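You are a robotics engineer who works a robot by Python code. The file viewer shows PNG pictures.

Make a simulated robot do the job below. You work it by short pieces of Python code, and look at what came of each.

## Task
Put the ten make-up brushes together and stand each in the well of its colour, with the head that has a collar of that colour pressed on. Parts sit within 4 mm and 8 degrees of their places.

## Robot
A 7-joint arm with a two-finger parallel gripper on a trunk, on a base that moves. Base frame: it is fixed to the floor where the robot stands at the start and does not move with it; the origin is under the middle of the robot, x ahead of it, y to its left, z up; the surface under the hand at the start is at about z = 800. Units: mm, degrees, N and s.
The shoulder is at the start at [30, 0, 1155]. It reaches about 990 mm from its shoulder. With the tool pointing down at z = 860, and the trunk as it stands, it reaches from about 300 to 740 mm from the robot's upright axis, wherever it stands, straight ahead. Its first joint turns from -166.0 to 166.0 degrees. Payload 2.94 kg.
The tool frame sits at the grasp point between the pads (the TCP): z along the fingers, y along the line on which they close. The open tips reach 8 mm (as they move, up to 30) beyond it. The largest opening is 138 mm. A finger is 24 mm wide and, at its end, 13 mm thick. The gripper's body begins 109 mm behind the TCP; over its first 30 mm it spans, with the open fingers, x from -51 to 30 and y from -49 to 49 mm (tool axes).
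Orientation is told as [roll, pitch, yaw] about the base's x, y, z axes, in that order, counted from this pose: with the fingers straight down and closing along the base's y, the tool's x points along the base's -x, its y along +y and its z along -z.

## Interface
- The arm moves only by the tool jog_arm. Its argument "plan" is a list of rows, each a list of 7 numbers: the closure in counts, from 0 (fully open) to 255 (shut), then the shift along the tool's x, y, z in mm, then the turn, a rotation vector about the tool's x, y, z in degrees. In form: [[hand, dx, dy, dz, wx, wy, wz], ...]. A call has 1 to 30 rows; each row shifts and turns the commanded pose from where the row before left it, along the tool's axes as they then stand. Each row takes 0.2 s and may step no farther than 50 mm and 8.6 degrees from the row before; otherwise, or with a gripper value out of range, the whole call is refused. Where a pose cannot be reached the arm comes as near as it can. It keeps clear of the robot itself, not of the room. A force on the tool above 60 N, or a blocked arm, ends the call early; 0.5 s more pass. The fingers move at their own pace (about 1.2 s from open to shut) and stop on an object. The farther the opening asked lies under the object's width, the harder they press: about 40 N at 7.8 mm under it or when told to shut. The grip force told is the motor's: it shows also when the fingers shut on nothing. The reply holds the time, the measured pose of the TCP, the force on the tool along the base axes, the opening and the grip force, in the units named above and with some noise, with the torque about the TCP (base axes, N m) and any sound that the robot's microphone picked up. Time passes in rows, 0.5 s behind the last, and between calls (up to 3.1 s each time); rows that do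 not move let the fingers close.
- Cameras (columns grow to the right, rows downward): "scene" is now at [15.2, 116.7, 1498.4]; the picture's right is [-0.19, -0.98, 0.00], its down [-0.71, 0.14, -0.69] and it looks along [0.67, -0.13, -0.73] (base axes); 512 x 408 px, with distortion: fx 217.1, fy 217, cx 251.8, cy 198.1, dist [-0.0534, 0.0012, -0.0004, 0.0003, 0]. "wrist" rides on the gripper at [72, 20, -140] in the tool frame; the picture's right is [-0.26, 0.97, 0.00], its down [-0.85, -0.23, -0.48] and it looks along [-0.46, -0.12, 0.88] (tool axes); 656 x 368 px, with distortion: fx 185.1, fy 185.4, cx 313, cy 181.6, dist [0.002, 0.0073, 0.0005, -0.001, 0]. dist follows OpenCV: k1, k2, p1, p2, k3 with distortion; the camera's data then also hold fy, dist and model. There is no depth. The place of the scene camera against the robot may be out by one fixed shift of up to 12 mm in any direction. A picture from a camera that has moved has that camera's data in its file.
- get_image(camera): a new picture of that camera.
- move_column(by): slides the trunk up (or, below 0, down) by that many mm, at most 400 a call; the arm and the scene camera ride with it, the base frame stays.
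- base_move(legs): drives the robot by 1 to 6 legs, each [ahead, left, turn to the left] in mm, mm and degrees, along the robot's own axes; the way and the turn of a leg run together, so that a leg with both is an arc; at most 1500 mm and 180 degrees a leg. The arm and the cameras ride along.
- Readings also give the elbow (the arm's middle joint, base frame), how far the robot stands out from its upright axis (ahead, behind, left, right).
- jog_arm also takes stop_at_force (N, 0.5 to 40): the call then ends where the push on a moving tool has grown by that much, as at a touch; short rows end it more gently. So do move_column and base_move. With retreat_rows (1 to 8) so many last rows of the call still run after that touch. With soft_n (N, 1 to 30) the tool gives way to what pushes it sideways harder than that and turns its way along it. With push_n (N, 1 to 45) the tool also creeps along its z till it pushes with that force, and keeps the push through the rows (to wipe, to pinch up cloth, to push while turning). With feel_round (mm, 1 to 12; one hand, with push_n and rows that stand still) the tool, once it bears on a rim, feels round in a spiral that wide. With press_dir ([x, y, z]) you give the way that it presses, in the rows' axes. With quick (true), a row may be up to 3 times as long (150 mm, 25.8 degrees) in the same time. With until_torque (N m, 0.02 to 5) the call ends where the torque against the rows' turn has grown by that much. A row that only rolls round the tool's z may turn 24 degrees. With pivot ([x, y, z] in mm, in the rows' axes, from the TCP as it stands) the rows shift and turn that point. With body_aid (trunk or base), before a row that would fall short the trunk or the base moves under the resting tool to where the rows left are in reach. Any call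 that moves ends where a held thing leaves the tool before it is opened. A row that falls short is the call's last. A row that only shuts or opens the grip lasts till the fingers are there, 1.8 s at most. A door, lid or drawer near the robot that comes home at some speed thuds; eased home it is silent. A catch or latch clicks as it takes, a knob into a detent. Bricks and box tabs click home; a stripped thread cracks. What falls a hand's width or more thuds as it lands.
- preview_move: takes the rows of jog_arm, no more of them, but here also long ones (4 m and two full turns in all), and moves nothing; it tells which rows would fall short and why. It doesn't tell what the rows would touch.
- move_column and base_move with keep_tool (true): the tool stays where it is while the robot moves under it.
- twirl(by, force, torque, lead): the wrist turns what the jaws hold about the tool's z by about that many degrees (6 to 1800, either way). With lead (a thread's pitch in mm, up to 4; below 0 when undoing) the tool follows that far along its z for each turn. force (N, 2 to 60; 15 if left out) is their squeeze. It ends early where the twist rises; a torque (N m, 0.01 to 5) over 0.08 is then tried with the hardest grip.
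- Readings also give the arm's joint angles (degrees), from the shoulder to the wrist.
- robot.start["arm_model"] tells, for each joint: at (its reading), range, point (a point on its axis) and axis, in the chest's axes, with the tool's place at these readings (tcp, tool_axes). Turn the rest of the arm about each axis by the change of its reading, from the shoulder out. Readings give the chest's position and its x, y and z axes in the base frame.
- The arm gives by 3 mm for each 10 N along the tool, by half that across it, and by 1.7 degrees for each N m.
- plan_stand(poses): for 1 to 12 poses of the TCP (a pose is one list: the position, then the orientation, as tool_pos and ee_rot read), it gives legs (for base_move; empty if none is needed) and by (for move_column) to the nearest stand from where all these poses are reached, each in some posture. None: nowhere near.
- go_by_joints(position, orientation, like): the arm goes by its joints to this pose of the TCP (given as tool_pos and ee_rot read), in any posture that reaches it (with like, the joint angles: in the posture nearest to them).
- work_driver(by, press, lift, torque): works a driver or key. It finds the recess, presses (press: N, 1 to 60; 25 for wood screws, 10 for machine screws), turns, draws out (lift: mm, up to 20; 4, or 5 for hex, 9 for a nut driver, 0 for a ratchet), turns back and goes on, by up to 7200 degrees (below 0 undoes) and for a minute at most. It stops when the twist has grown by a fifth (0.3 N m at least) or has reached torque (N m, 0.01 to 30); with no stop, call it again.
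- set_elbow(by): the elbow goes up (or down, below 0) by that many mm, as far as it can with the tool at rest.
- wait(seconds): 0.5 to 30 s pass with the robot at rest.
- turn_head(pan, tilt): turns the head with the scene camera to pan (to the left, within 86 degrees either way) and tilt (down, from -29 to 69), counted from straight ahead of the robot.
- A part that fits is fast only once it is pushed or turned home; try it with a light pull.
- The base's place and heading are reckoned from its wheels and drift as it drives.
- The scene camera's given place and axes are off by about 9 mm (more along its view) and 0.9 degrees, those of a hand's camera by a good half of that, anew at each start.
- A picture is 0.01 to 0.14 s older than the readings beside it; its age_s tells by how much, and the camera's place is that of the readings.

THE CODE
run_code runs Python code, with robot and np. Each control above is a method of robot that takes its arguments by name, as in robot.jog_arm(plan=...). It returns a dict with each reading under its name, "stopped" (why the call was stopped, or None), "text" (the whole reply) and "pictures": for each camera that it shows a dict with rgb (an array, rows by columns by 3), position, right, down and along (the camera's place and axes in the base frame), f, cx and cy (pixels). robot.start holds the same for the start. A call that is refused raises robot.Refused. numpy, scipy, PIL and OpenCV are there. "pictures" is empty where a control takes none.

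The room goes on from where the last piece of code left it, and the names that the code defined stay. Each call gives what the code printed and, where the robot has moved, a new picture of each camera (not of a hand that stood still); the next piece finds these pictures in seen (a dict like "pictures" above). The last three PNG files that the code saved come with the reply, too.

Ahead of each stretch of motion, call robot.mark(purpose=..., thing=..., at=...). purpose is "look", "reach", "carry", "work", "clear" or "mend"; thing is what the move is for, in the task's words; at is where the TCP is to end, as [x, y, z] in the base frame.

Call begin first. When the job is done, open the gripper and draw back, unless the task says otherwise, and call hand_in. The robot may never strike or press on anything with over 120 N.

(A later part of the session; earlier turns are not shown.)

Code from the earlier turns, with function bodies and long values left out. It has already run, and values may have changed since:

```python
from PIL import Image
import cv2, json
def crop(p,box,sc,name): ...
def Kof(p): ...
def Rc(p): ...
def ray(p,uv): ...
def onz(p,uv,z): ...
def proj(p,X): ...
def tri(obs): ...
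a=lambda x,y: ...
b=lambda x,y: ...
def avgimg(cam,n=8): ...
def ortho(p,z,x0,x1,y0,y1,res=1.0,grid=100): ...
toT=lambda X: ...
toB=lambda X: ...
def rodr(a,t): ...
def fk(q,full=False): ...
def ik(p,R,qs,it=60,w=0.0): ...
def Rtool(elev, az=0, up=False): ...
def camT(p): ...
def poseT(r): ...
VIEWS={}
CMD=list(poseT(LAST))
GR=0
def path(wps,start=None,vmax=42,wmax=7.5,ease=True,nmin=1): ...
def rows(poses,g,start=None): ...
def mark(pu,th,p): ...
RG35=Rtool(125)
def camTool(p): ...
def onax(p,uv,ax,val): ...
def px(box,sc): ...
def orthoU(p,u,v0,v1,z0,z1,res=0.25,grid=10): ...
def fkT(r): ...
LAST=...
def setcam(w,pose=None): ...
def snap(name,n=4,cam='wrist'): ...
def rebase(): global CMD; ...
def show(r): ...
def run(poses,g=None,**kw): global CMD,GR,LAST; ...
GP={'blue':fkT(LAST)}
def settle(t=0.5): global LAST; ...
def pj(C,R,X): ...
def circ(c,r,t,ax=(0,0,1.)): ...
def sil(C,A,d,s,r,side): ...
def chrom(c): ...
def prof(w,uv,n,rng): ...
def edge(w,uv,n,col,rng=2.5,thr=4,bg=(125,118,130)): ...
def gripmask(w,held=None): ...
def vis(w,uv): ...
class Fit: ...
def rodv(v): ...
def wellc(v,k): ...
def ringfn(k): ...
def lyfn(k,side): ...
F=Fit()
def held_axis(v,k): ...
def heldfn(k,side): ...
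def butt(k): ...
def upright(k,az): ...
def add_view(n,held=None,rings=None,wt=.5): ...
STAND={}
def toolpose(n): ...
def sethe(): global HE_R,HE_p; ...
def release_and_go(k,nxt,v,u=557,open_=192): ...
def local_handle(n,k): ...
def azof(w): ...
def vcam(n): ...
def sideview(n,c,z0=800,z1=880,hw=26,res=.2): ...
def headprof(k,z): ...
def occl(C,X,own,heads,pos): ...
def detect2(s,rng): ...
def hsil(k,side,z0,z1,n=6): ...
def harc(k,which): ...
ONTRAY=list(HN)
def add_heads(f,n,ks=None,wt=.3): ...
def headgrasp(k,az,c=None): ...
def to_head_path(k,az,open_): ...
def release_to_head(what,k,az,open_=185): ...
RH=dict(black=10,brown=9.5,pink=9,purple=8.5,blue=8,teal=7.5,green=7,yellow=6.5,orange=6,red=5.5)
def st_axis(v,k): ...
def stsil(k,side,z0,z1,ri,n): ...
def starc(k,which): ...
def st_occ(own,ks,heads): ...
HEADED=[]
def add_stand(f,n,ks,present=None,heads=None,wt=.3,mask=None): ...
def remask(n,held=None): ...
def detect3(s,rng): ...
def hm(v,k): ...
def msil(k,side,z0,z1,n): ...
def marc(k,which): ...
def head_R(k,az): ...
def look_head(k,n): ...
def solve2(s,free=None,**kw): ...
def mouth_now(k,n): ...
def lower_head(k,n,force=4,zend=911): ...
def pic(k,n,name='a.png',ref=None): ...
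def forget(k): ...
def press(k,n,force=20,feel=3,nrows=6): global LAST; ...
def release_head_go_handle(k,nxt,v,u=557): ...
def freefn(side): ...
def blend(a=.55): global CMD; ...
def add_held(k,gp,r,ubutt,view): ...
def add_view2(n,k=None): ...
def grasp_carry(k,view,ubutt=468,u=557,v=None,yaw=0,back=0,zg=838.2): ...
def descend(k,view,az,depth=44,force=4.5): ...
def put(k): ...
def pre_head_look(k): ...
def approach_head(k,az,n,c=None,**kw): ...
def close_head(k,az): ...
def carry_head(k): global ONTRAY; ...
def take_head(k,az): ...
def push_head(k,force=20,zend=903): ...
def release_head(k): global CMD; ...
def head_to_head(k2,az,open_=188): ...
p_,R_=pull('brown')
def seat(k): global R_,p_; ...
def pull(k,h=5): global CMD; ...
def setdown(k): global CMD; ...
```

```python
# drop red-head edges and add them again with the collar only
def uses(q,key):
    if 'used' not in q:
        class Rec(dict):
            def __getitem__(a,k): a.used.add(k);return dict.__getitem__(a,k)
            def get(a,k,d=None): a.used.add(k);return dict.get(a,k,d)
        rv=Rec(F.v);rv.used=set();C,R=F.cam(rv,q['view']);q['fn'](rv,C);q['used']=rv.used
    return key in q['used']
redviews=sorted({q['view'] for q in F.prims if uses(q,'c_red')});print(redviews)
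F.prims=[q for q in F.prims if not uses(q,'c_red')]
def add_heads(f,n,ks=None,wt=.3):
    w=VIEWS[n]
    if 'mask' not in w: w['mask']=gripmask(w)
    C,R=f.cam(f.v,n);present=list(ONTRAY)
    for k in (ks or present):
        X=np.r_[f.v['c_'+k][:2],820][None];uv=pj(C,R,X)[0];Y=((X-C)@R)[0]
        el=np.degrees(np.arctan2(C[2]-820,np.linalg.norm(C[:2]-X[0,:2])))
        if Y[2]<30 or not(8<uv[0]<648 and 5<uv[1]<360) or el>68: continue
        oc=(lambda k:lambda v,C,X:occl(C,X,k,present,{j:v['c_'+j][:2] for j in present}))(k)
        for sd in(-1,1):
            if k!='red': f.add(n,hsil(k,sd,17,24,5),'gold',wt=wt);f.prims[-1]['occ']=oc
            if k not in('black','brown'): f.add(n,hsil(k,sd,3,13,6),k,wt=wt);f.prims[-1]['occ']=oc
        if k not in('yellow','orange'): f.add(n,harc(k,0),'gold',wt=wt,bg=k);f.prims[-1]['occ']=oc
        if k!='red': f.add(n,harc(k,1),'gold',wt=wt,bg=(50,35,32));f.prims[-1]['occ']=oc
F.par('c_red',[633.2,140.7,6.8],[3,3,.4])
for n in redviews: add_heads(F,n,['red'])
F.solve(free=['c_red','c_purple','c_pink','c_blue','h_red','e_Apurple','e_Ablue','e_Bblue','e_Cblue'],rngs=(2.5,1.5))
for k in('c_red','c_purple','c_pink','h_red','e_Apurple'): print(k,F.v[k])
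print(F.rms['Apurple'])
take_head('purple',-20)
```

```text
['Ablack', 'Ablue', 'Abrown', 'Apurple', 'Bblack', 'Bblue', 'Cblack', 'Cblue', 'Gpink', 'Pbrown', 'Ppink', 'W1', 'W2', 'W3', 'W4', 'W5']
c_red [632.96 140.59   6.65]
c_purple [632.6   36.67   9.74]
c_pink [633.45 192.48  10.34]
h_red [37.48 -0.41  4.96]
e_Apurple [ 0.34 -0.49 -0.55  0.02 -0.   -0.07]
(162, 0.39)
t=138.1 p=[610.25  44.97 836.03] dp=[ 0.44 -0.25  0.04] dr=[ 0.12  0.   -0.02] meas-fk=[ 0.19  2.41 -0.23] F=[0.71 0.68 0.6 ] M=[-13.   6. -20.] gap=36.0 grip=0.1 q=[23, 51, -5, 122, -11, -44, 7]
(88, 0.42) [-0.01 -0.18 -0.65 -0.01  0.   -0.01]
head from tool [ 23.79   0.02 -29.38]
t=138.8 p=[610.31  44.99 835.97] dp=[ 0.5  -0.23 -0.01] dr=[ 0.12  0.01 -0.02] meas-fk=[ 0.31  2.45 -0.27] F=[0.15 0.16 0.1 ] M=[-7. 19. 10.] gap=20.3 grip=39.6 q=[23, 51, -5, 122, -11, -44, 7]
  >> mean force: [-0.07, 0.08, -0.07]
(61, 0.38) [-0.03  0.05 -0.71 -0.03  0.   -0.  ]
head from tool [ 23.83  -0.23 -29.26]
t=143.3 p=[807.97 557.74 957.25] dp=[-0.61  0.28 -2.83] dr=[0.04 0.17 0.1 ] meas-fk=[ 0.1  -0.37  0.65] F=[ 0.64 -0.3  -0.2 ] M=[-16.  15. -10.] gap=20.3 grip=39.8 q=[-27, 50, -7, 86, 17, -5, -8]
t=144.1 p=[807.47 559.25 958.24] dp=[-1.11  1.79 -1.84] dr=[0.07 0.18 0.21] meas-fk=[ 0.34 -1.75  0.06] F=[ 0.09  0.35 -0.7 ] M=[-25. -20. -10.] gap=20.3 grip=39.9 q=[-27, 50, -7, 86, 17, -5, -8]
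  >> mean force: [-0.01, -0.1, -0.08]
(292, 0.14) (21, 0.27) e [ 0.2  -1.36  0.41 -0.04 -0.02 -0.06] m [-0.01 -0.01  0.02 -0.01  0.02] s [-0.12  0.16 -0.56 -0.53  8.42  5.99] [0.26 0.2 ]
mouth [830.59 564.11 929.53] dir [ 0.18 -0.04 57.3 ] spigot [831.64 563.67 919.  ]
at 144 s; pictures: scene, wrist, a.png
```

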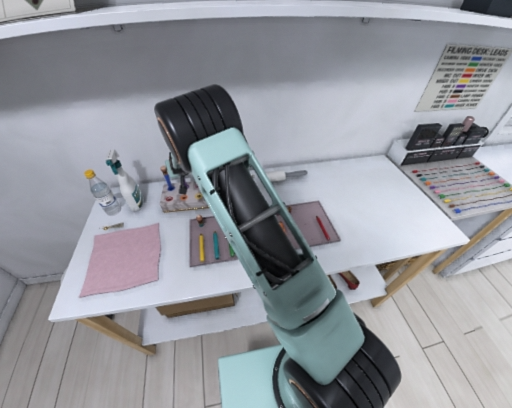

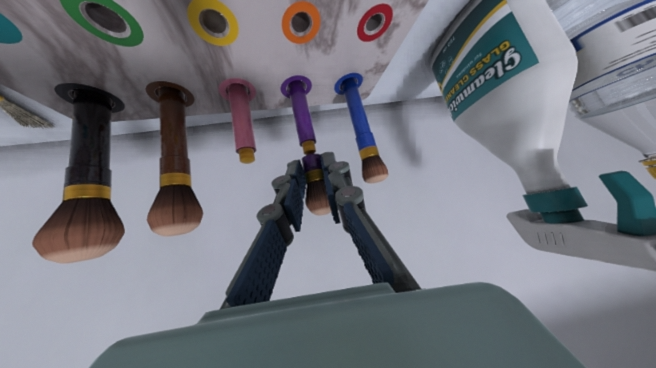

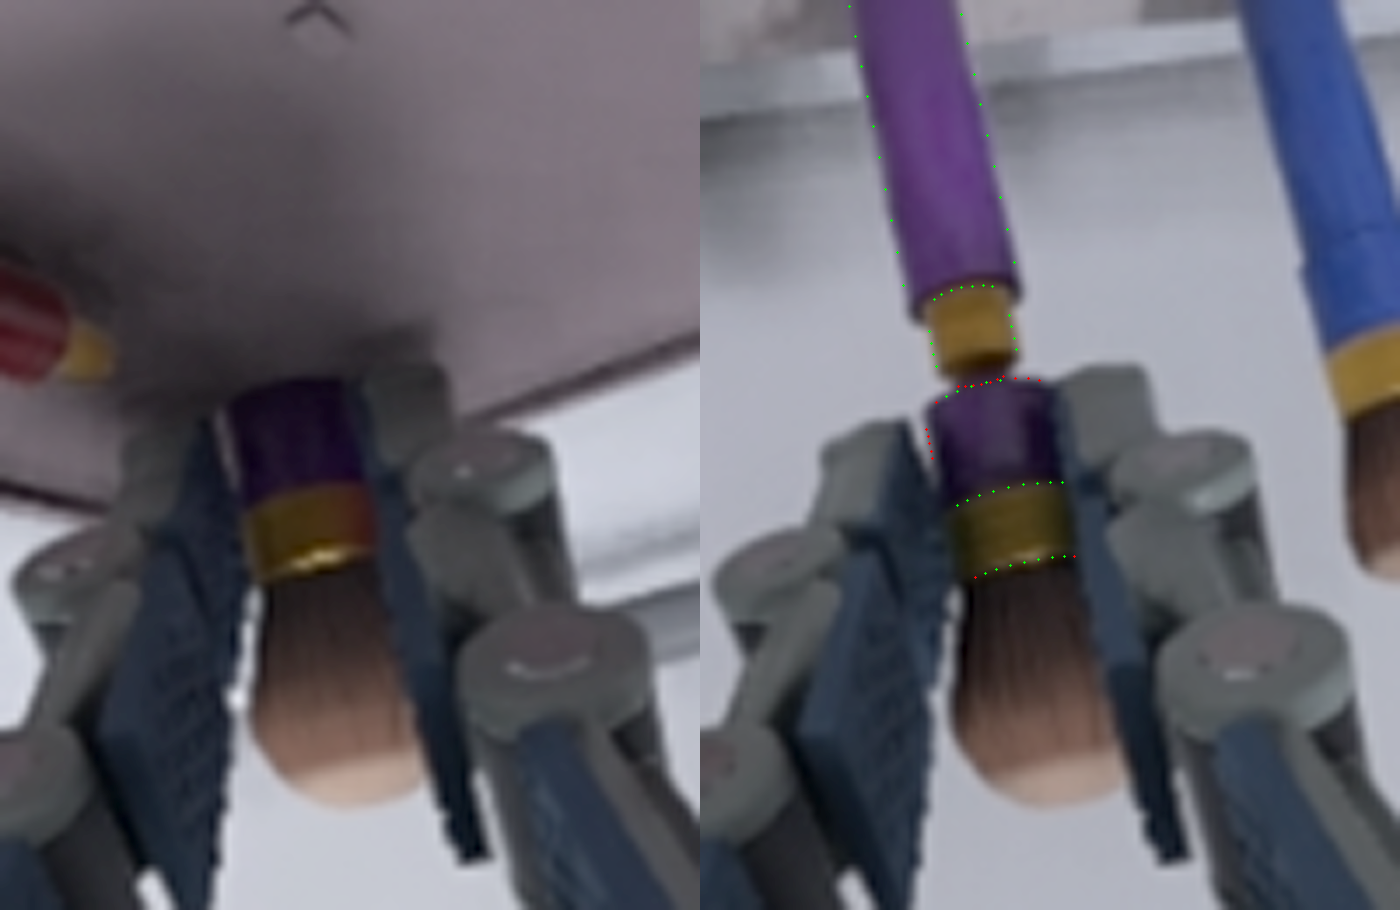

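```python
seat('purple')
```

```text
t=147.1 p=[807.91 558.05 941.15] dp=[-0.57 -0.43 10.05] dr=[ 0.35 -1.1   0.13] meas-fk=[0.33 1.51 1.35] F=[-2.37  0.1  14.3 ] M=[   3. -244.   20.] gap=20.3 grip=40.1 q=[-26, 53, -6, 86, 16, -9, -8]
  >> heard: snap
mouth now [831.59 563.61 912.83] spigot [831.64 563.67 919.  ]
t=148.1 p=[807.65 559.42 945.05] dp=[-0.83  0.94 -0.59] dr=[0.04 0.27 0.15] meas-fk=[ 0.87 -0.93  0.35] F=[ 0.09 -1.14 -0.4 ] M=[ 6. 13. 20.] gap=20.3 grip=40.1 q=[-26, 52, -6, 85, 17, -6, -8]
mouth now [830.64 564.84 916.15]
at 148 s; pictures: scene, wrist, a.png
```

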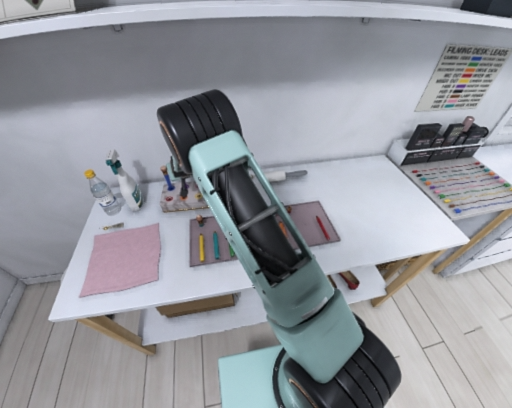

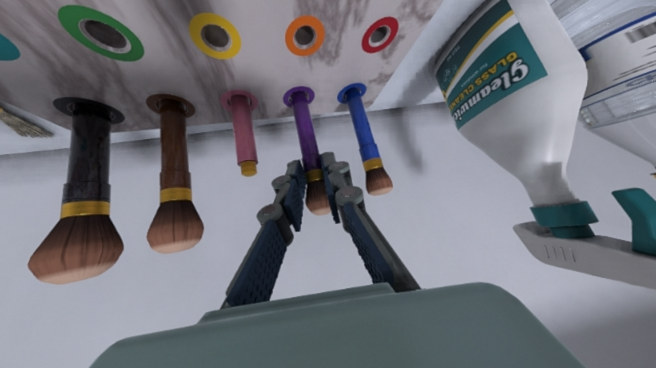

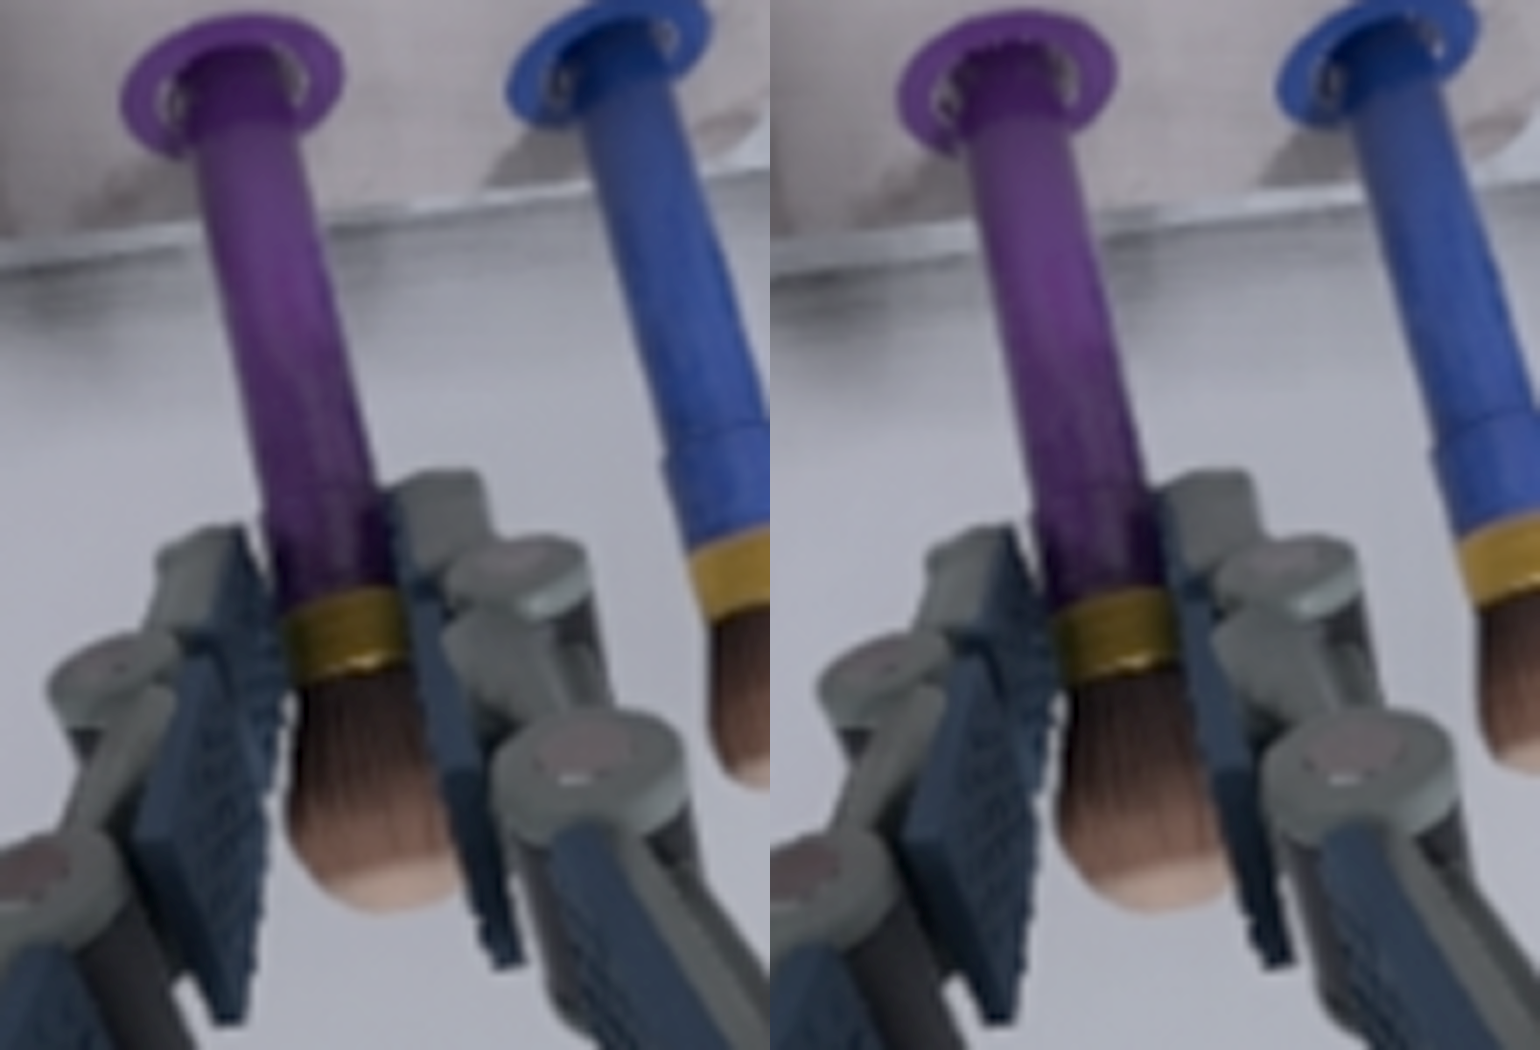

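```python
setdown('purple');release_head('purple');head_to_head('pink',-7)
```

```text
t=148.8 p=[808.7  558.45 943.65] dp=[ 0.23 -0.03  3.04] dr=[ 0.11 -0.1   0.1 ] meas-fk=[ 0.05 -0.61 -1.95] F=[-0.06  1.04  3.  ] M=[ 39. -50. -20.] gap=20.3 grip=39.4 q=[-26, 52, -6, 85, 17, -7, -8]
mouth now [831.89 563.88 914.9 ]
t=149.6 p=[808.1  558.92 945.07] dp=[-0.37  0.44  1.43] dr=[ 0.01 -0.04 -0.19] meas-fk=[ 1.49 -0.46  0.13] F=[-0.32 -1.18  0.  ] M=[35. -9. 10.] gap=34.0 grip=0.1 q=[-27, 52, -7, 85, 17, -7, -8]
t=152.9 p=[575.13 199.29 866.77] dp=[-0.28 -0.31  2.25] dr=[-0.02 -0.24 -0.02] meas-fk=[-0.78 -0.59 -0.47] F=[-0.27  0.75 -1.1 ] M=[-54.   2. -10.] gap=36.8 grip=0.1 q=[6, 44, -8, 138, -9, -53, 7]
t=153.4 p=[575.11 199.16 866.87] dp=[-0.3  -0.44  2.34] dr=[-0.01 -0.14 -0.04] meas-fk=[-0.64 -0.21 -0.47] F=[-0.38  0.18  0.1 ] M=[ -1.  32. -20.] gap=36.8 grip=0.0 q=[6, 44, -8, 138, -9, -53, 7]
  >> mean force: [-0.42, 0.14, -0.31]
(180, 0.31) [ 0.23 -0.78 -1.02 -0.03  0.01 -0.04] [0.38 0.19 0.24 0.09 0.1  0.09]
head here [634.14 192.27  10.3 ] before [633.45 192.48  10.34] {'Apink': (37, 0.3)}
at 153 s; pictures: scene, wrist, a.png
```

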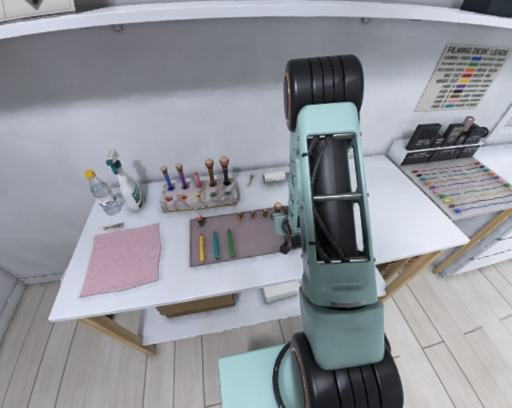

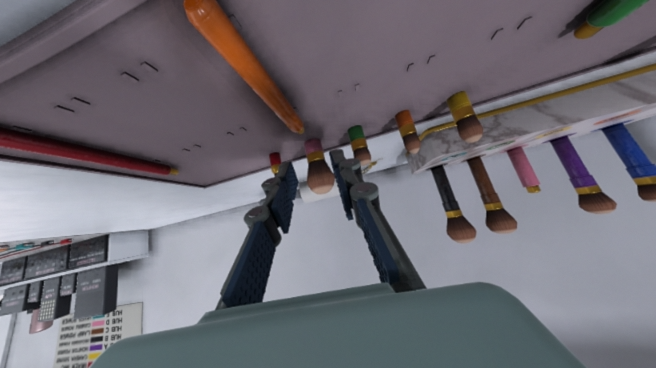

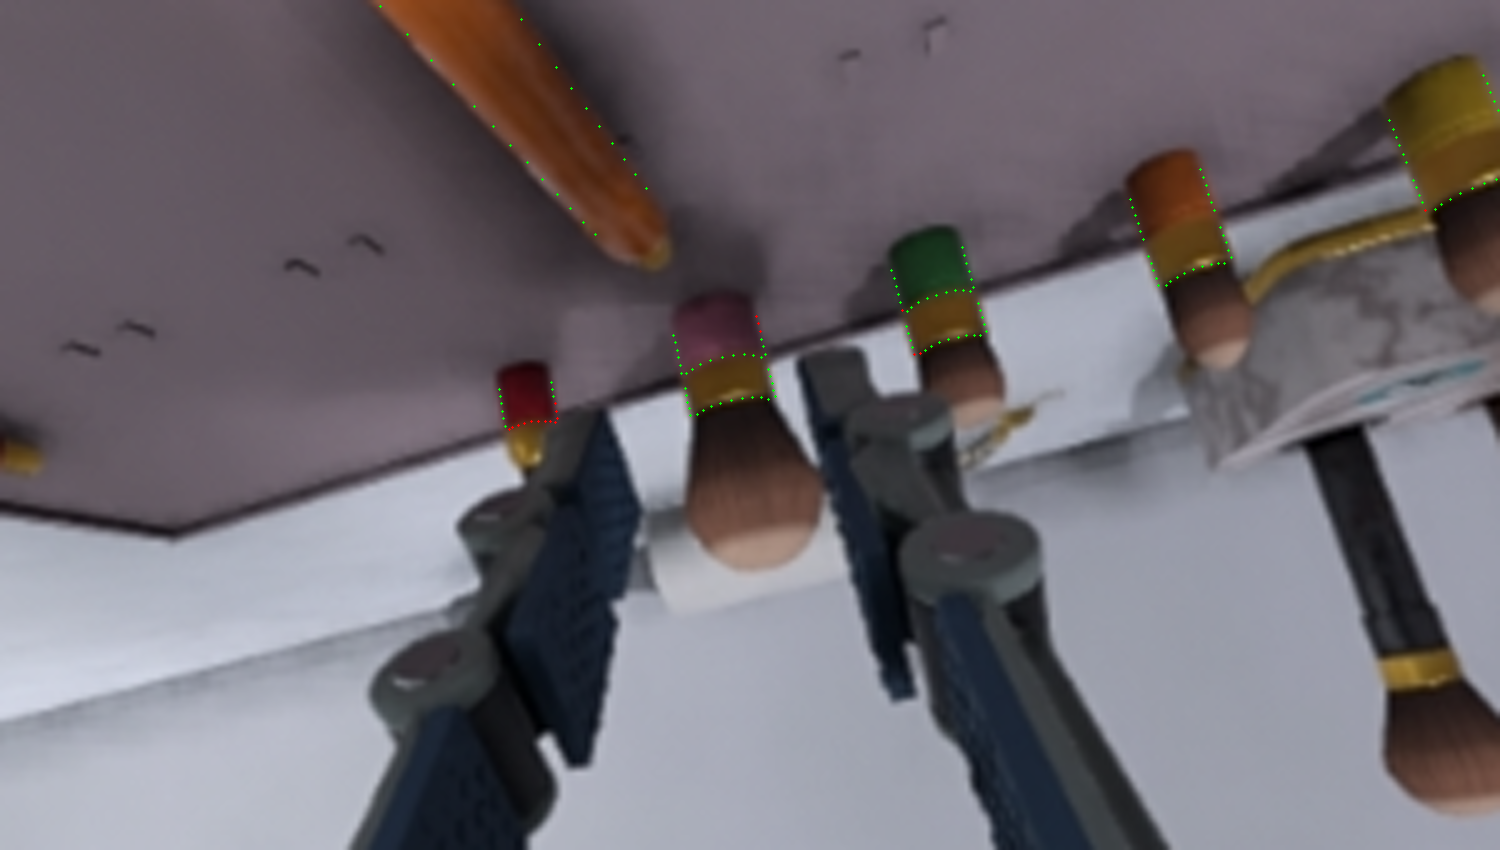

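```python
take_head('pink',-7)
```

```text
t=154.6 p=[609.79 196.85 836.7 ] dp=[0.33 0.9  0.39] dr=[-0.02 -0.06  0.1 ] meas-fk=[ 0.54 -1.57 -1.1 ] F=[-0.09 -0.03 -0.2 ] M=[15. 16. 10.] gap=36.8 grip=0.0 q=[5, 50, -7, 130, -8, -51, 7]
(71, 0.34) [ 0.14 -1.7  -0.66 -0.03  0.   -0.02]
head from tool [ 23.67   0.21 -30.04]
t=155.4 p=[609.7  196.89 836.81] dp=[0.24 0.95 0.5 ] dr=[-0.02 -0.07  0.1 ] meas-fk=[ 0.41 -1.58 -1.01] F=[ 0.62 -0.84  0.8 ] M=[ 16. -15.  20.] gap=21.3 grip=40.3 q=[5, 50, -7, 130, -8, -51, 7]
  >> mean force: [-0.09, -0.07, -0.22]
(60, 0.38) [ 0.11 -1.61 -0.53 -0.03  0.   -0.02]
head from tool [ 23.8    0.09 -30.28]
t=158.8 p=[805.73 498.71 958.46] dp=[ 1.28 -0.38 -2.64] dr=[0.03 0.05 0.13] meas-fk=[1.07 0.5  0.04] F=[-0.31 -0.32 -0.4 ] M=[-22.   3. -10.] gap=21.3 grip=40.1 q=[-27, 48, -12, 90, 18, -8, -4]
t=159.6 p=[804.63 499.22 958.48] dp=[ 0.19  0.12 -2.62] dr=[0.09 0.07 0.16] meas-fk=[ 1.7  -0.18  0.42] F=[-0.12 -0.26  0.2 ] M=[ 41.   4. -10.] gap=21.3 grip=40.2 q=[-27, 48, -12, 91, 18, -8, -4]
  >> mean force: [0.19, -0.12, -0.12]
(250, 0.12) (23, 0.22) e [ 0.83 -1.48  0.21 -0.04 -0.03 -0.03] m [ 0.01  0.01  0.04 -0.02  0.02] s [-0.37  0.42 -0.89  0.21  9.1   6.45] [0.22 0.13]
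mouth [829.01 501.15 928.62] dir [ 0.06 -0.07 57.3 ] spigot [828.   502.42 919.  ]
at 160 s; pictures: scene, wrist, a.png
```

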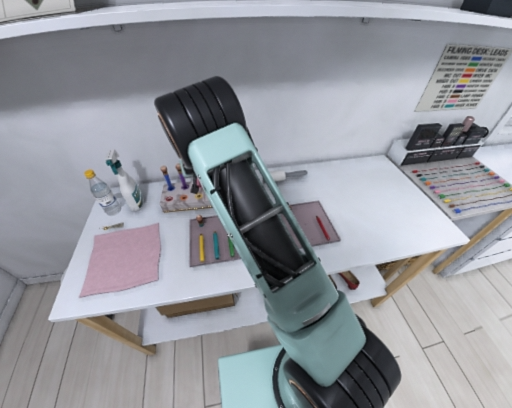

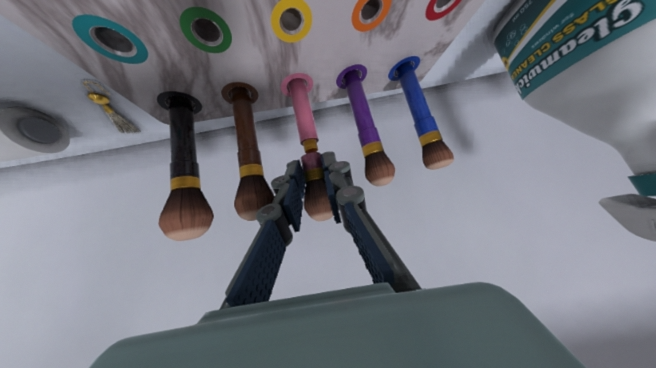

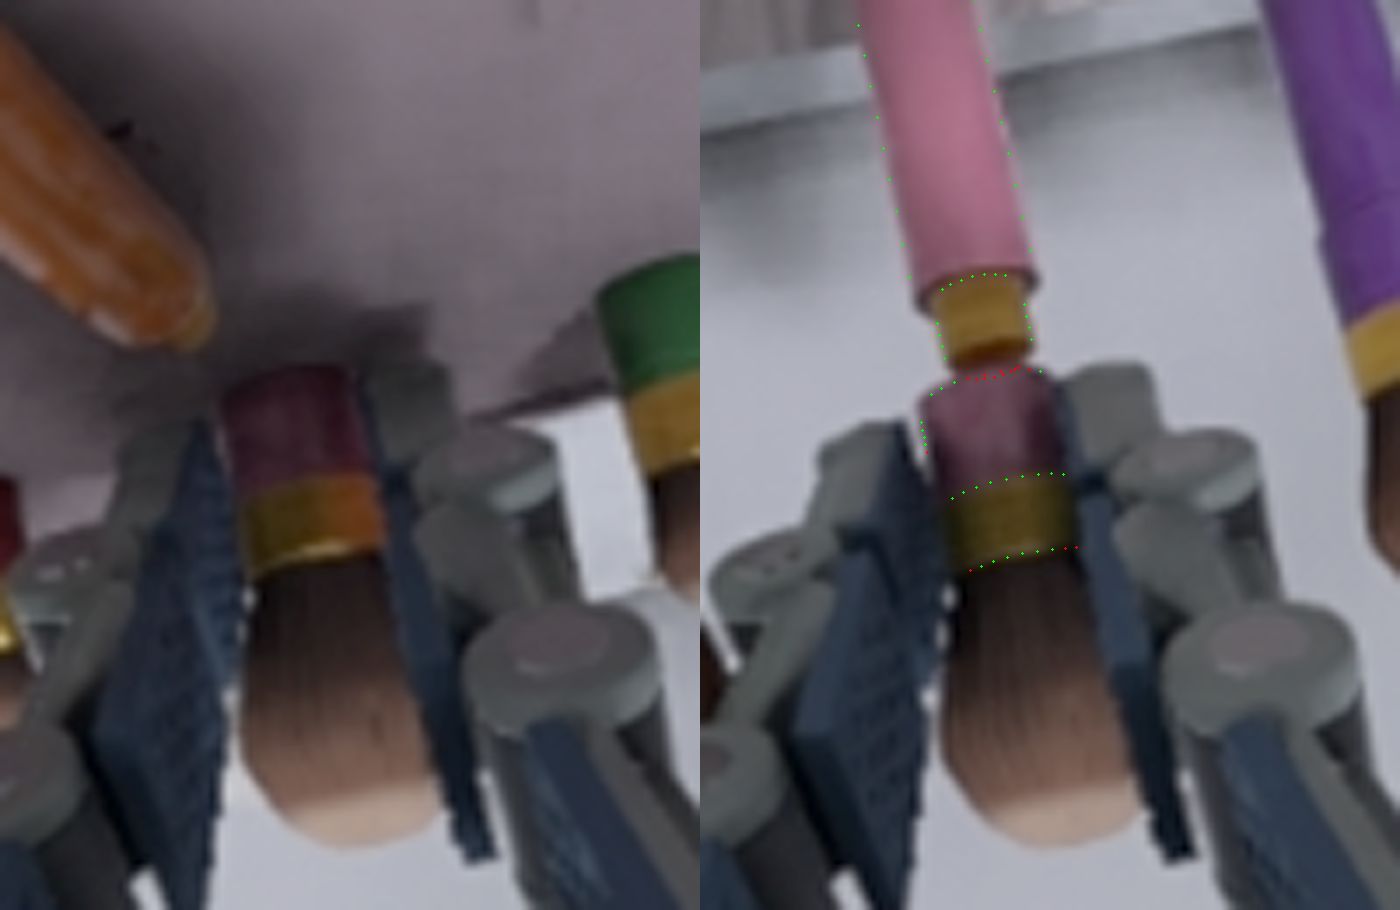

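```python
seat('pink')
```

```text
t=162.8 p=[804.64 500.46 943.43] dp=[ 0.81  0.33 12.11] dr=[ 0.08 -1.12  0.17] meas-fk=[ 0.29 -1.08 -0.53] F=[-1.07 -0.28 14.2 ] M=[  37. -221.  -20.] gap=21.3 grip=39.8 q=[-27, 51, -11, 90, 18, -11, -4]
  >> heard: snap
mouth now [829.3  503.   913.98] spigot [828.   502.42 919.  ]
t=163.8 p=[804.05 499.16 948.92] dp=[ 0.23 -0.97  1.  ] dr=[-0.17  0.21  0.07] meas-fk=[ 0.25 -0.11  1.48] F=[-0.32  0.31 -0.7 ] M=[-38.  18.  10.] gap=21.3 grip=39.7 q=[-28, 50, -12, 90, 18, -8, -4]
mouth now [828.03 501.53 918.91]
at 164 s; pictures: scene, wrist, a.png
```

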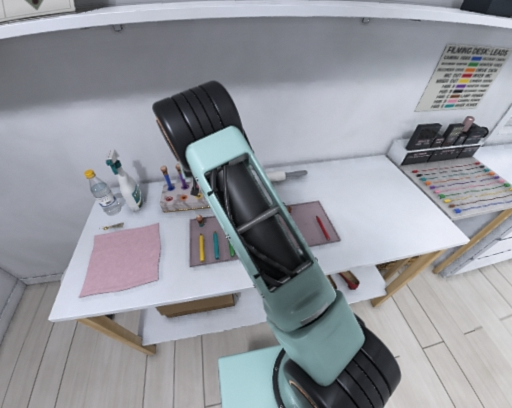

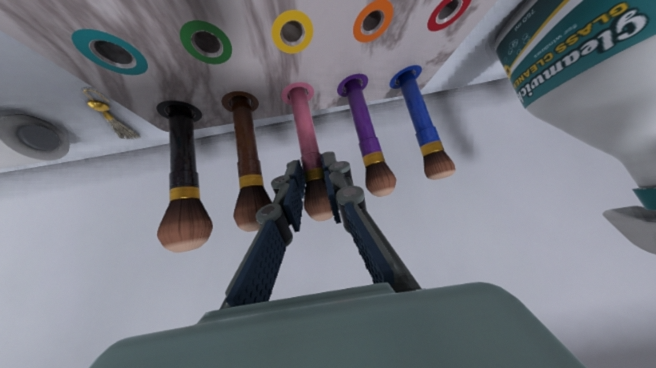

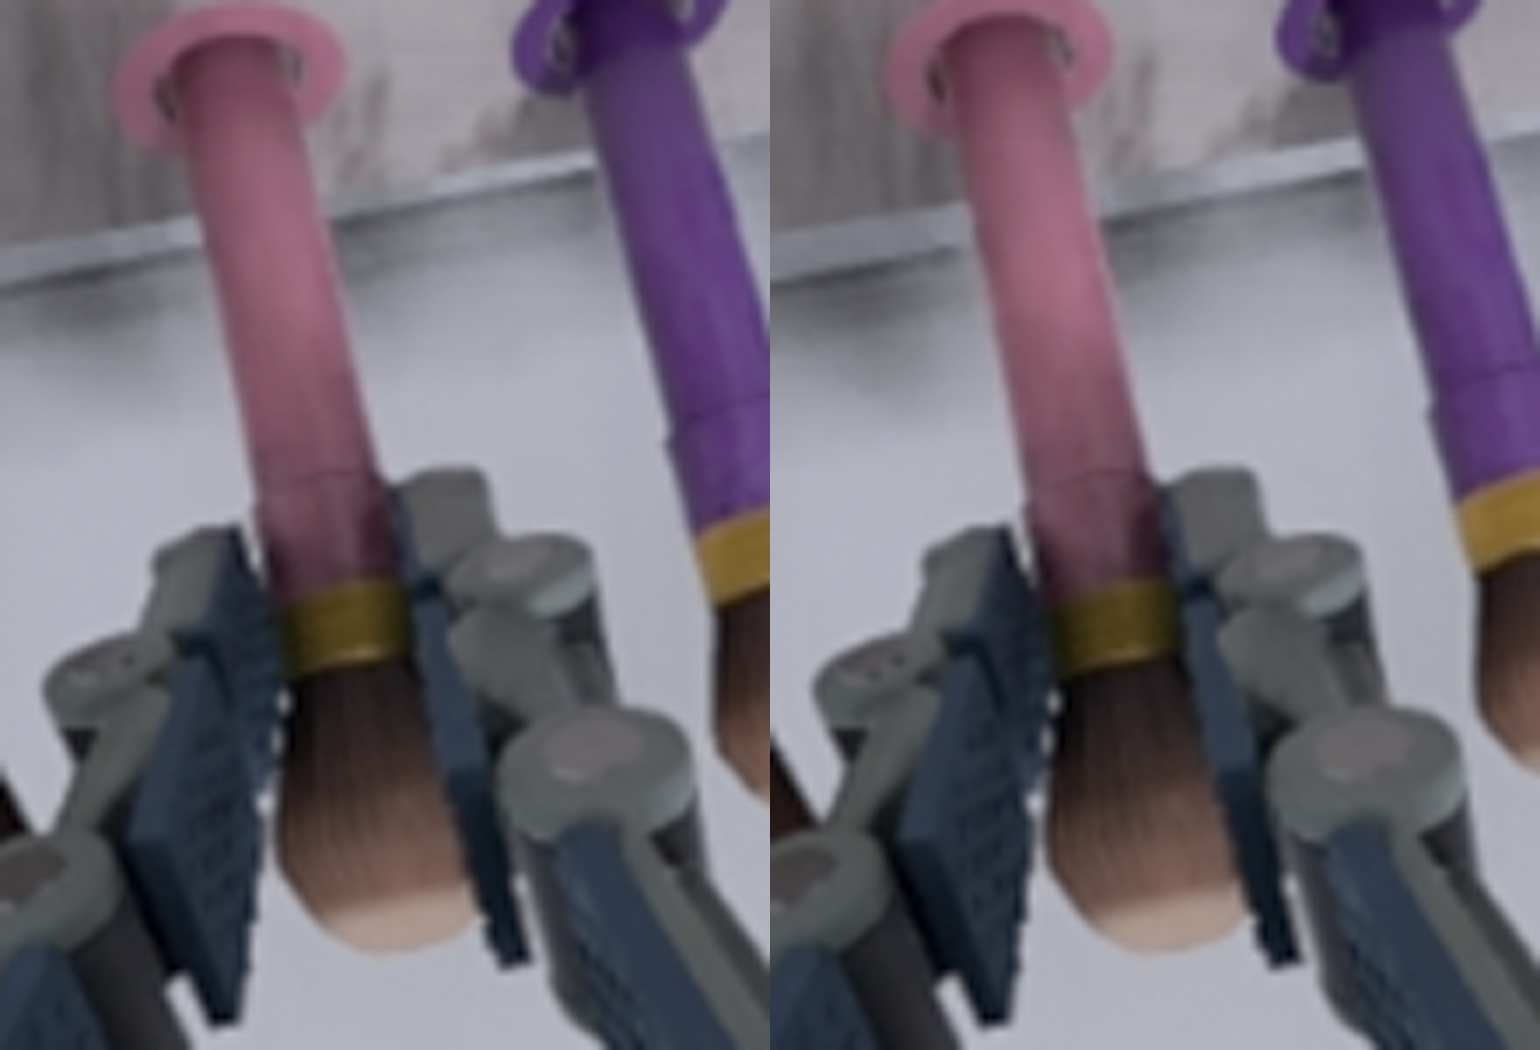

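```python
def go_handle(nxt,back=50,rise=0,u=557,open_=197):
    blend();p,R=CMD;az=np.degrees(np.arctan2(R[1,2],R[0,2]));h=F.v['h_'+nxt];v=h[0]+.8*h[1]
    a_=p-back*R[:,2]+[0,0,rise];tp=np.array([u,v,849.])
    m1=np.array([0.45*a_[0]+0.55*595,0.7*a_[1]+0.3*v,max(955,a_[2]-5)]);m2=np.array([u+12,0.12*a_[1]+0.88*v,910.])
    mark('reach',nxt+' handle',tp-[0,0,11])
    pl=path([(a_,R),(m1,Rtool(66,az*.6)),(m2,Rtool(115,az*.1)),(tp+[0,0,14],RG35),(tp,RG35)])
    t=robot.preview_move(plan=rows(pl+[(tp-[0,0,11],RG35)],open_))['text'];assert t.startswith('every'),t
    run(pl,[GR]*3+[open_]*(len(pl)-3));settle()
    snap('P'+nxt);Image.fromarray(ortho(VIEWS['P'+nxt],812,440,700,v-120,v+120,0.3,20)).save('a.png')
setdown('pink');release_head('pink');go_handle('red')
```

```text
t=164.7 p=[805.08 498.77 943.38] dp=[ 1.26 -1.37  1.66] dr=[-0.16 -0.24  0.1 ] meas-fk=[0.04 0.37 0.22] F=[-1.19 -0.53  4.6 ] M=[-20. -92.   0.] gap=21.3 grip=40.2 q=[-27, 50, -12, 90, 18, -10, -4]
mouth now [829.29 501.16 913.55]
t=165.5 p=[804.69 498.98 942.25] dp=[ 0.86 -1.15 -1.13] dr=[-0.07  0.27  0.15] meas-fk=[-0.21  0.77 -0.55] F=[ 0.32 -0.31 -0.1 ] M=[-12. -26. -20.] gap=34.2 grip=0.1 q=[-27, 50, -11, 90, 18, -9, -4]
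t=169.4 p=[556.09  36.68 849.54] dp=[-0.91 -0.47  0.54] dr=[-0.27  0.01 -0.39] meas-fk=[-0.67  2.05 -0.04] F=[ 0.37  0.45 -0.5 ] M=[-16.  15.  50.] gap=31.2 grip=0.0 q=[16, 78, -18, 41, 3, 94, -25]
t=169.9 p=[555.65  36.96 848.92] dp=[-1.35 -0.19 -0.08] dr=[-0.2  -0.03 -0.47] meas-fk=[0.21 2.03 0.58] F=[ 0.65 -0.62  0.2 ] M=[-15. -16.  30.] gap=31.2 grip=0.1 q=[16, 77, -18, 42, 3, 94, -25]
  >> mean force: [-0.22, 0.04, -0.06]
at 170 s; pictures: scene, wrist, a.png
```

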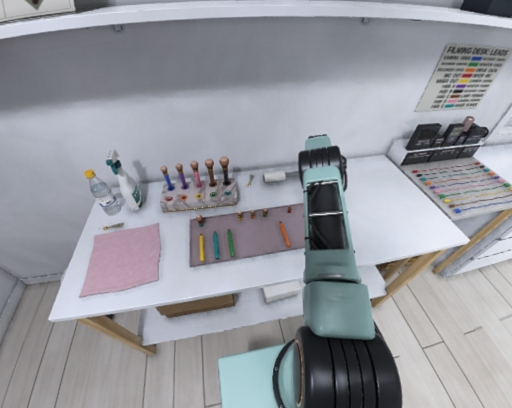

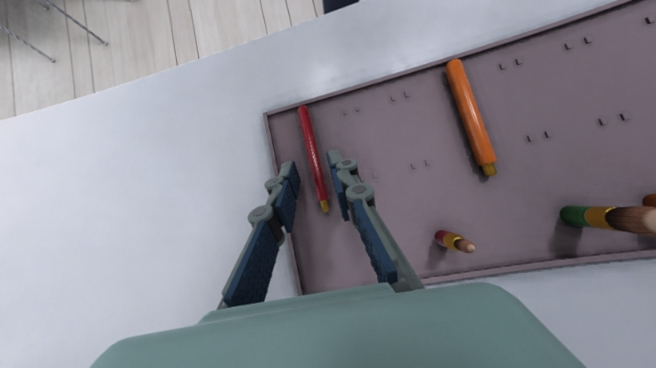

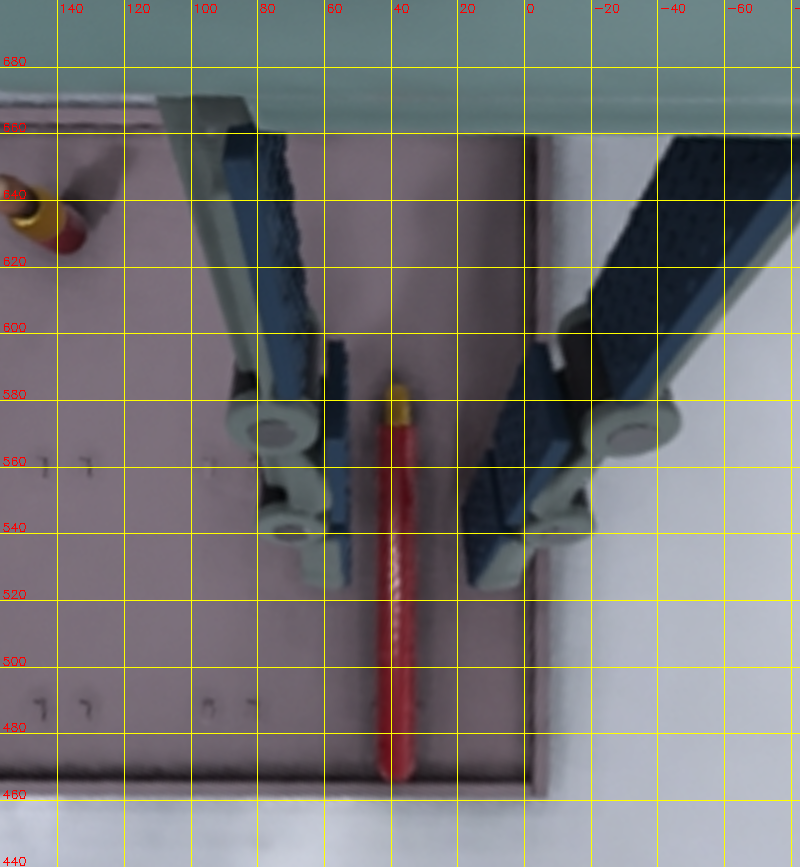

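```python
def grasp_carry(k,view,ubutt=468,u=557,zg=837.9):
    blend();Rg=RG35
    h=local_handle(view,k);v=h[0]+.8*h[1]
    assert abs(v-fkT(LAST)[0][1])<5
    run(path([(np.array([u,v,zg]),Rg)],vmax=5,nmin=3),GR)
    run([tuple(CMD)],255)
    GP[k]=fkT(LAST);gap=LAST['finger_gap'];snap('G'+k,2)
    assert abs(gap-2*RH[k]-.7)<2
    add_held(k,GP[k],RH[k],ubutt,'H'+k)
    w=wellc(F.v,k);az=azof(w);Rp=upright(k,az);B,_=butt(k);tp=w+[0,0,12]-Rp@B
    blend();p=CMD[0];mark('carry',k+' handle',tp-[0,0,51])
    fw=np.array([np.cos(np.radians(az)),np.sin(np.radians(az)),0]);q=tp-60*fw;q[2]=975
    wps=[(p+[0,0,42],Rg),(np.r_[p[:2]+.3*(q[:2]-p[:2]),962.],Rtool(95,az*.3)),(q,Rtool(46,az*.95)),(tp+[0,0,12]-3*fw,Rp),(tp,Rp)]
    run(path(wps),255);settle()
    snap('H'+k);add_view2('H'+k,k)
    F.solve(free=['e_H'+k,'g_'+k]+['s_'+j for j in STAND if j not in HEADED],rngs=(3,2,1.5));print(F.rms['H'+k],F.rms['T:H'+k],F.v['e_H'+k],F.v['g_'+k])
    p,R=toolpose('H'+k);B,d=butt(k);print('butt',p+R@B,'dir',R@d*57.3,'well',w)
    a_=F.draw('H'+k,(230,50,390,230),5);b_=cv2.resize(VIEWS['G'+k]['rgb'][50:230,230:390],None,fx=5,fy=5,interpolation=cv2.INTER_CUBIC)
    Image.fromarray(np.hstack([b_,a_])).save('a.png')
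grasp_carry('red','Pred')
```

```text
lying red [38.49 -0.37  5.53] {'Pred': (36, 0.14)}
t=170.9 p=[555.85  38.57 838.15] dp=[-1.15  0.38  0.25] dr=[-0.26  0.05  0.09] meas-fk=[-0.84  0.12  0.45] F=[-0.92  0.2  -0.2 ] M=[12. 26.  0.] gap=31.2 grip=0.1 q=[15, 78, -18, 41, 3, 94, -25]
t=171.7 p=[556.38  38.42 839.07] dp=[-0.62  0.23  1.17] dr=[-0.28 -0.05  0.09] meas-fk=[-1.37  0.27 -0.47] F=[ 0.1  -0.28  0.3 ] M=[  5.  44. -20.] gap=12.2 grip=40.1 q=[15, 78, -18, 41, 3, 94, -25]
  >> mean force: [-0.02, 0.14, 0.0]
t=176.2 p=[741.73 619.84 945.38] dp=[-2.37  0.25  0.18] dr=[ 0.16 -0.09 -0.33] meas-fk=[-0.31  1.33  2.72] F=[0.05 0.44 0.1 ] M=[ 46.  49. -40.] gap=12.2 grip=39.5 q=[-31, 48, -4, 98, 11, -21, -4]
t=176.7 p=[741.88 619.97 946.24] dp=[-2.22  0.38  1.04] dr=[ 0.17 -0.08 -0.32] meas-fk=[-0.46  0.88  1.96] F=[-0.03  0.09 -1.1 ] M=[-3.  9.  0.] gap=12.2 grip=40.3 q=[-31, 48, -4, 98, 11, -21, -4]
  >> mean force: [0.11, -0.13, 0.03]
(184, 0.13) (32, 0.2) [ 0.3   0.27  0.   -0.03 -0.02  0.06] [ 0.08 -0.17 -0.03  0.01  5.35]
butt [767.76 630.98 857.93] dir [-0.04 -0.31 57.3 ] well [769.56 629.92 844.82]
at 177 s; pictures: scene, wrist, a.png
```

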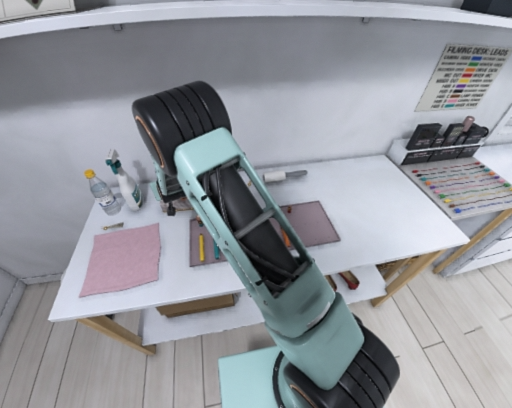

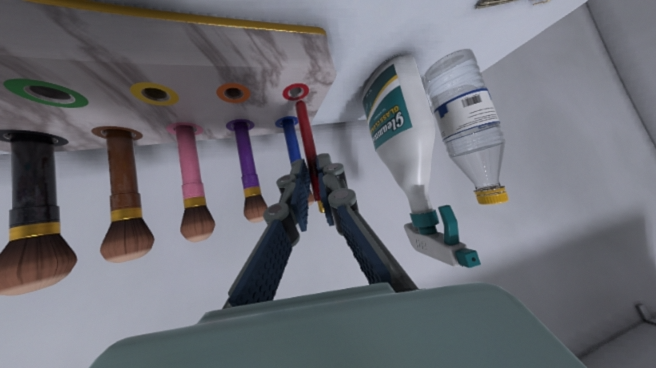

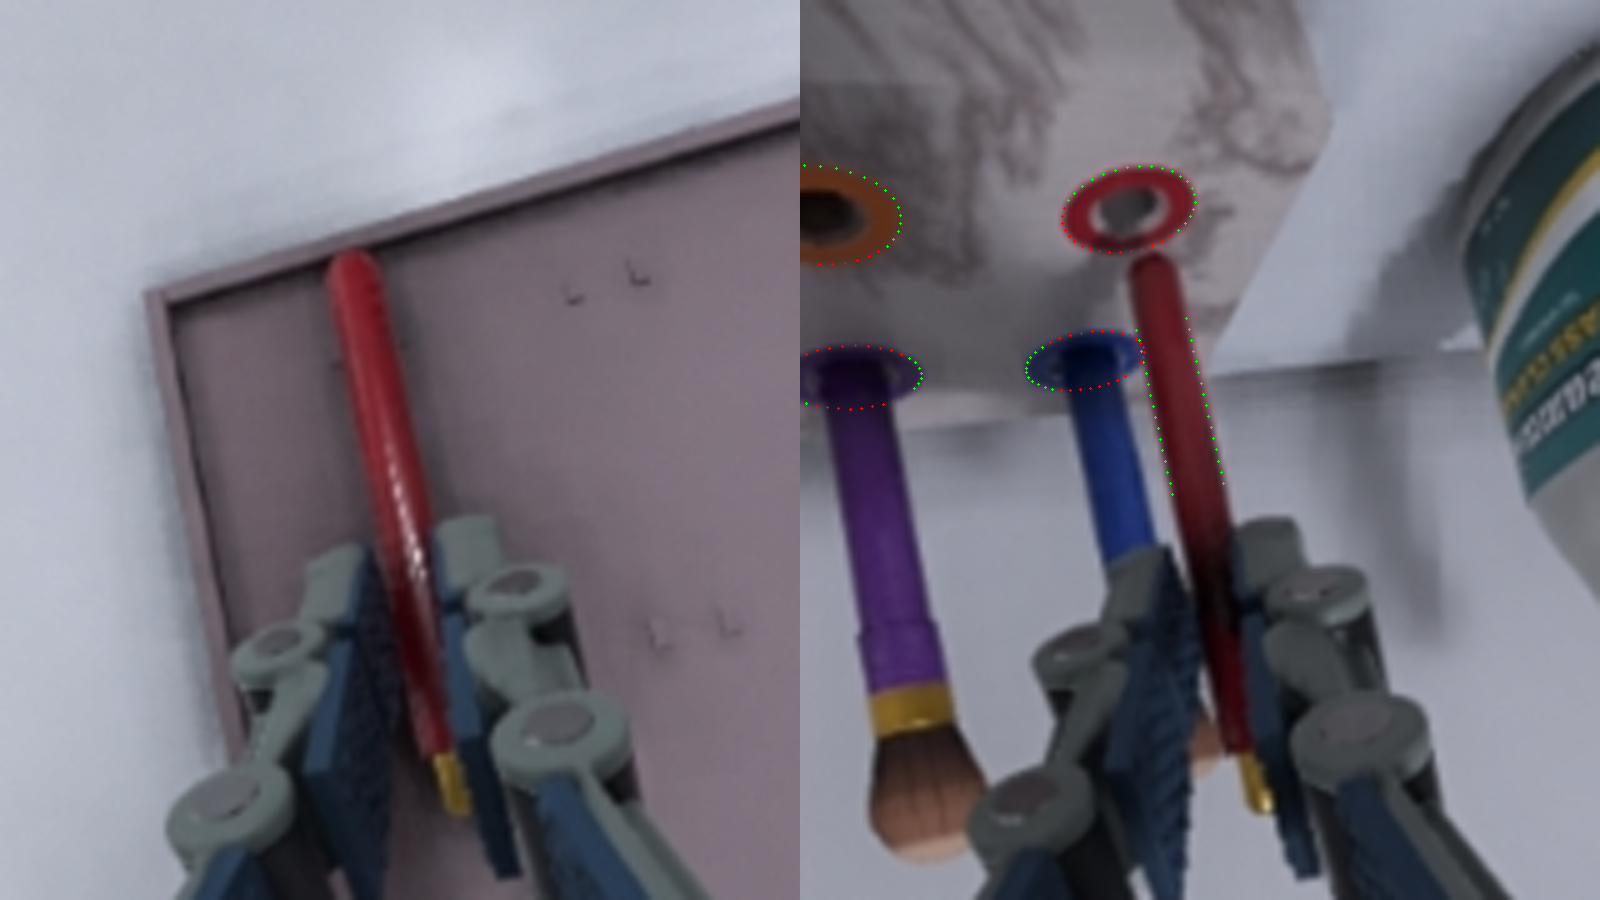

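```python
def release_handle(k):
    global CMD
    pf,Rf=fkT(LAST);Fz=max(0,LAST['wrist_force'][2])
    if LAST['stopped']: rebase()
    p=np.r_[CMD[0][:2],pf[2]];R=CMD[1]
    mark('clear',k+' handle',p-42*R[:,2]);run([(p,R)],197)
put('red');release_handle('red');go_handle('orange',back=42,rise=6)
```

```text
t=180.8 p=[744.07 619.69 896.69] dp=[0.18 0.34 9.38] dr=[-0.02  0.01  0.37] meas-fk=[ 0.58 -0.12  0.01] F=[-0.41  1.13  0.3 ] M=[ 29. -21. -10.] gap=12.2 grip=39.8 q=[-30, 54, -2, 96, 9, -25, -3]
STOPPED: stopped in row 18: the force on the tool changed by as much as was asked; the commanded pose now lies on the row's line, as far along as the tool got
  >> stopped in row 18: the force on the tool changed by as much as was asked; the commanded pose now lies on the row's line, as far along as the tool got
butt now [769.45 630.2  808.3 ] well [769.56 629.92 844.82]
t=181.3 p=[744.3  618.22 894.96] dp=[ 0.23 -1.47 -1.73] dr=[-0.03 -0.02 -0.11] meas-fk=[-0.29  1.65  0.44] F=[ 0.14 -0.38 -0.6 ] M=[-9. -3. 10.] gap=31.6 grip=0.1 q=[-30, 54, -2, 96, 9, -25, -3]
  >> mean force: [0.18, 0.19, -0.05]
t=184.8 p=[556.4  194.56 845.57] dp=[-0.6   0.39 -3.43] dr=[-0.01  0.11 -0.05] meas-fk=[-0.62  0.22  1.03] F=[-0.64  0.3  -0.4 ] M=[ 6. 13. 30.] gap=31.6 grip=0.0 q=[1, 69, -15, 61, 8, 86, -14]
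t=185.3 p=[556.77 193.58 846.33] dp=[-0.23 -0.59 -2.67] dr=[-0.06 -0.08 -0.02] meas-fk=[-0.74  1.08  0.47] F=[ 0.35  1.08 -0.6 ] M=[-16.  15. -20.] gap=31.6 grip=0.1 q=[1, 68, -15, 61, 8, 86, -14]
  >> mean force: [0.07, 0.35, 0.28]
at 185 s; pictures: scene, wrist, b.png, a.png
```

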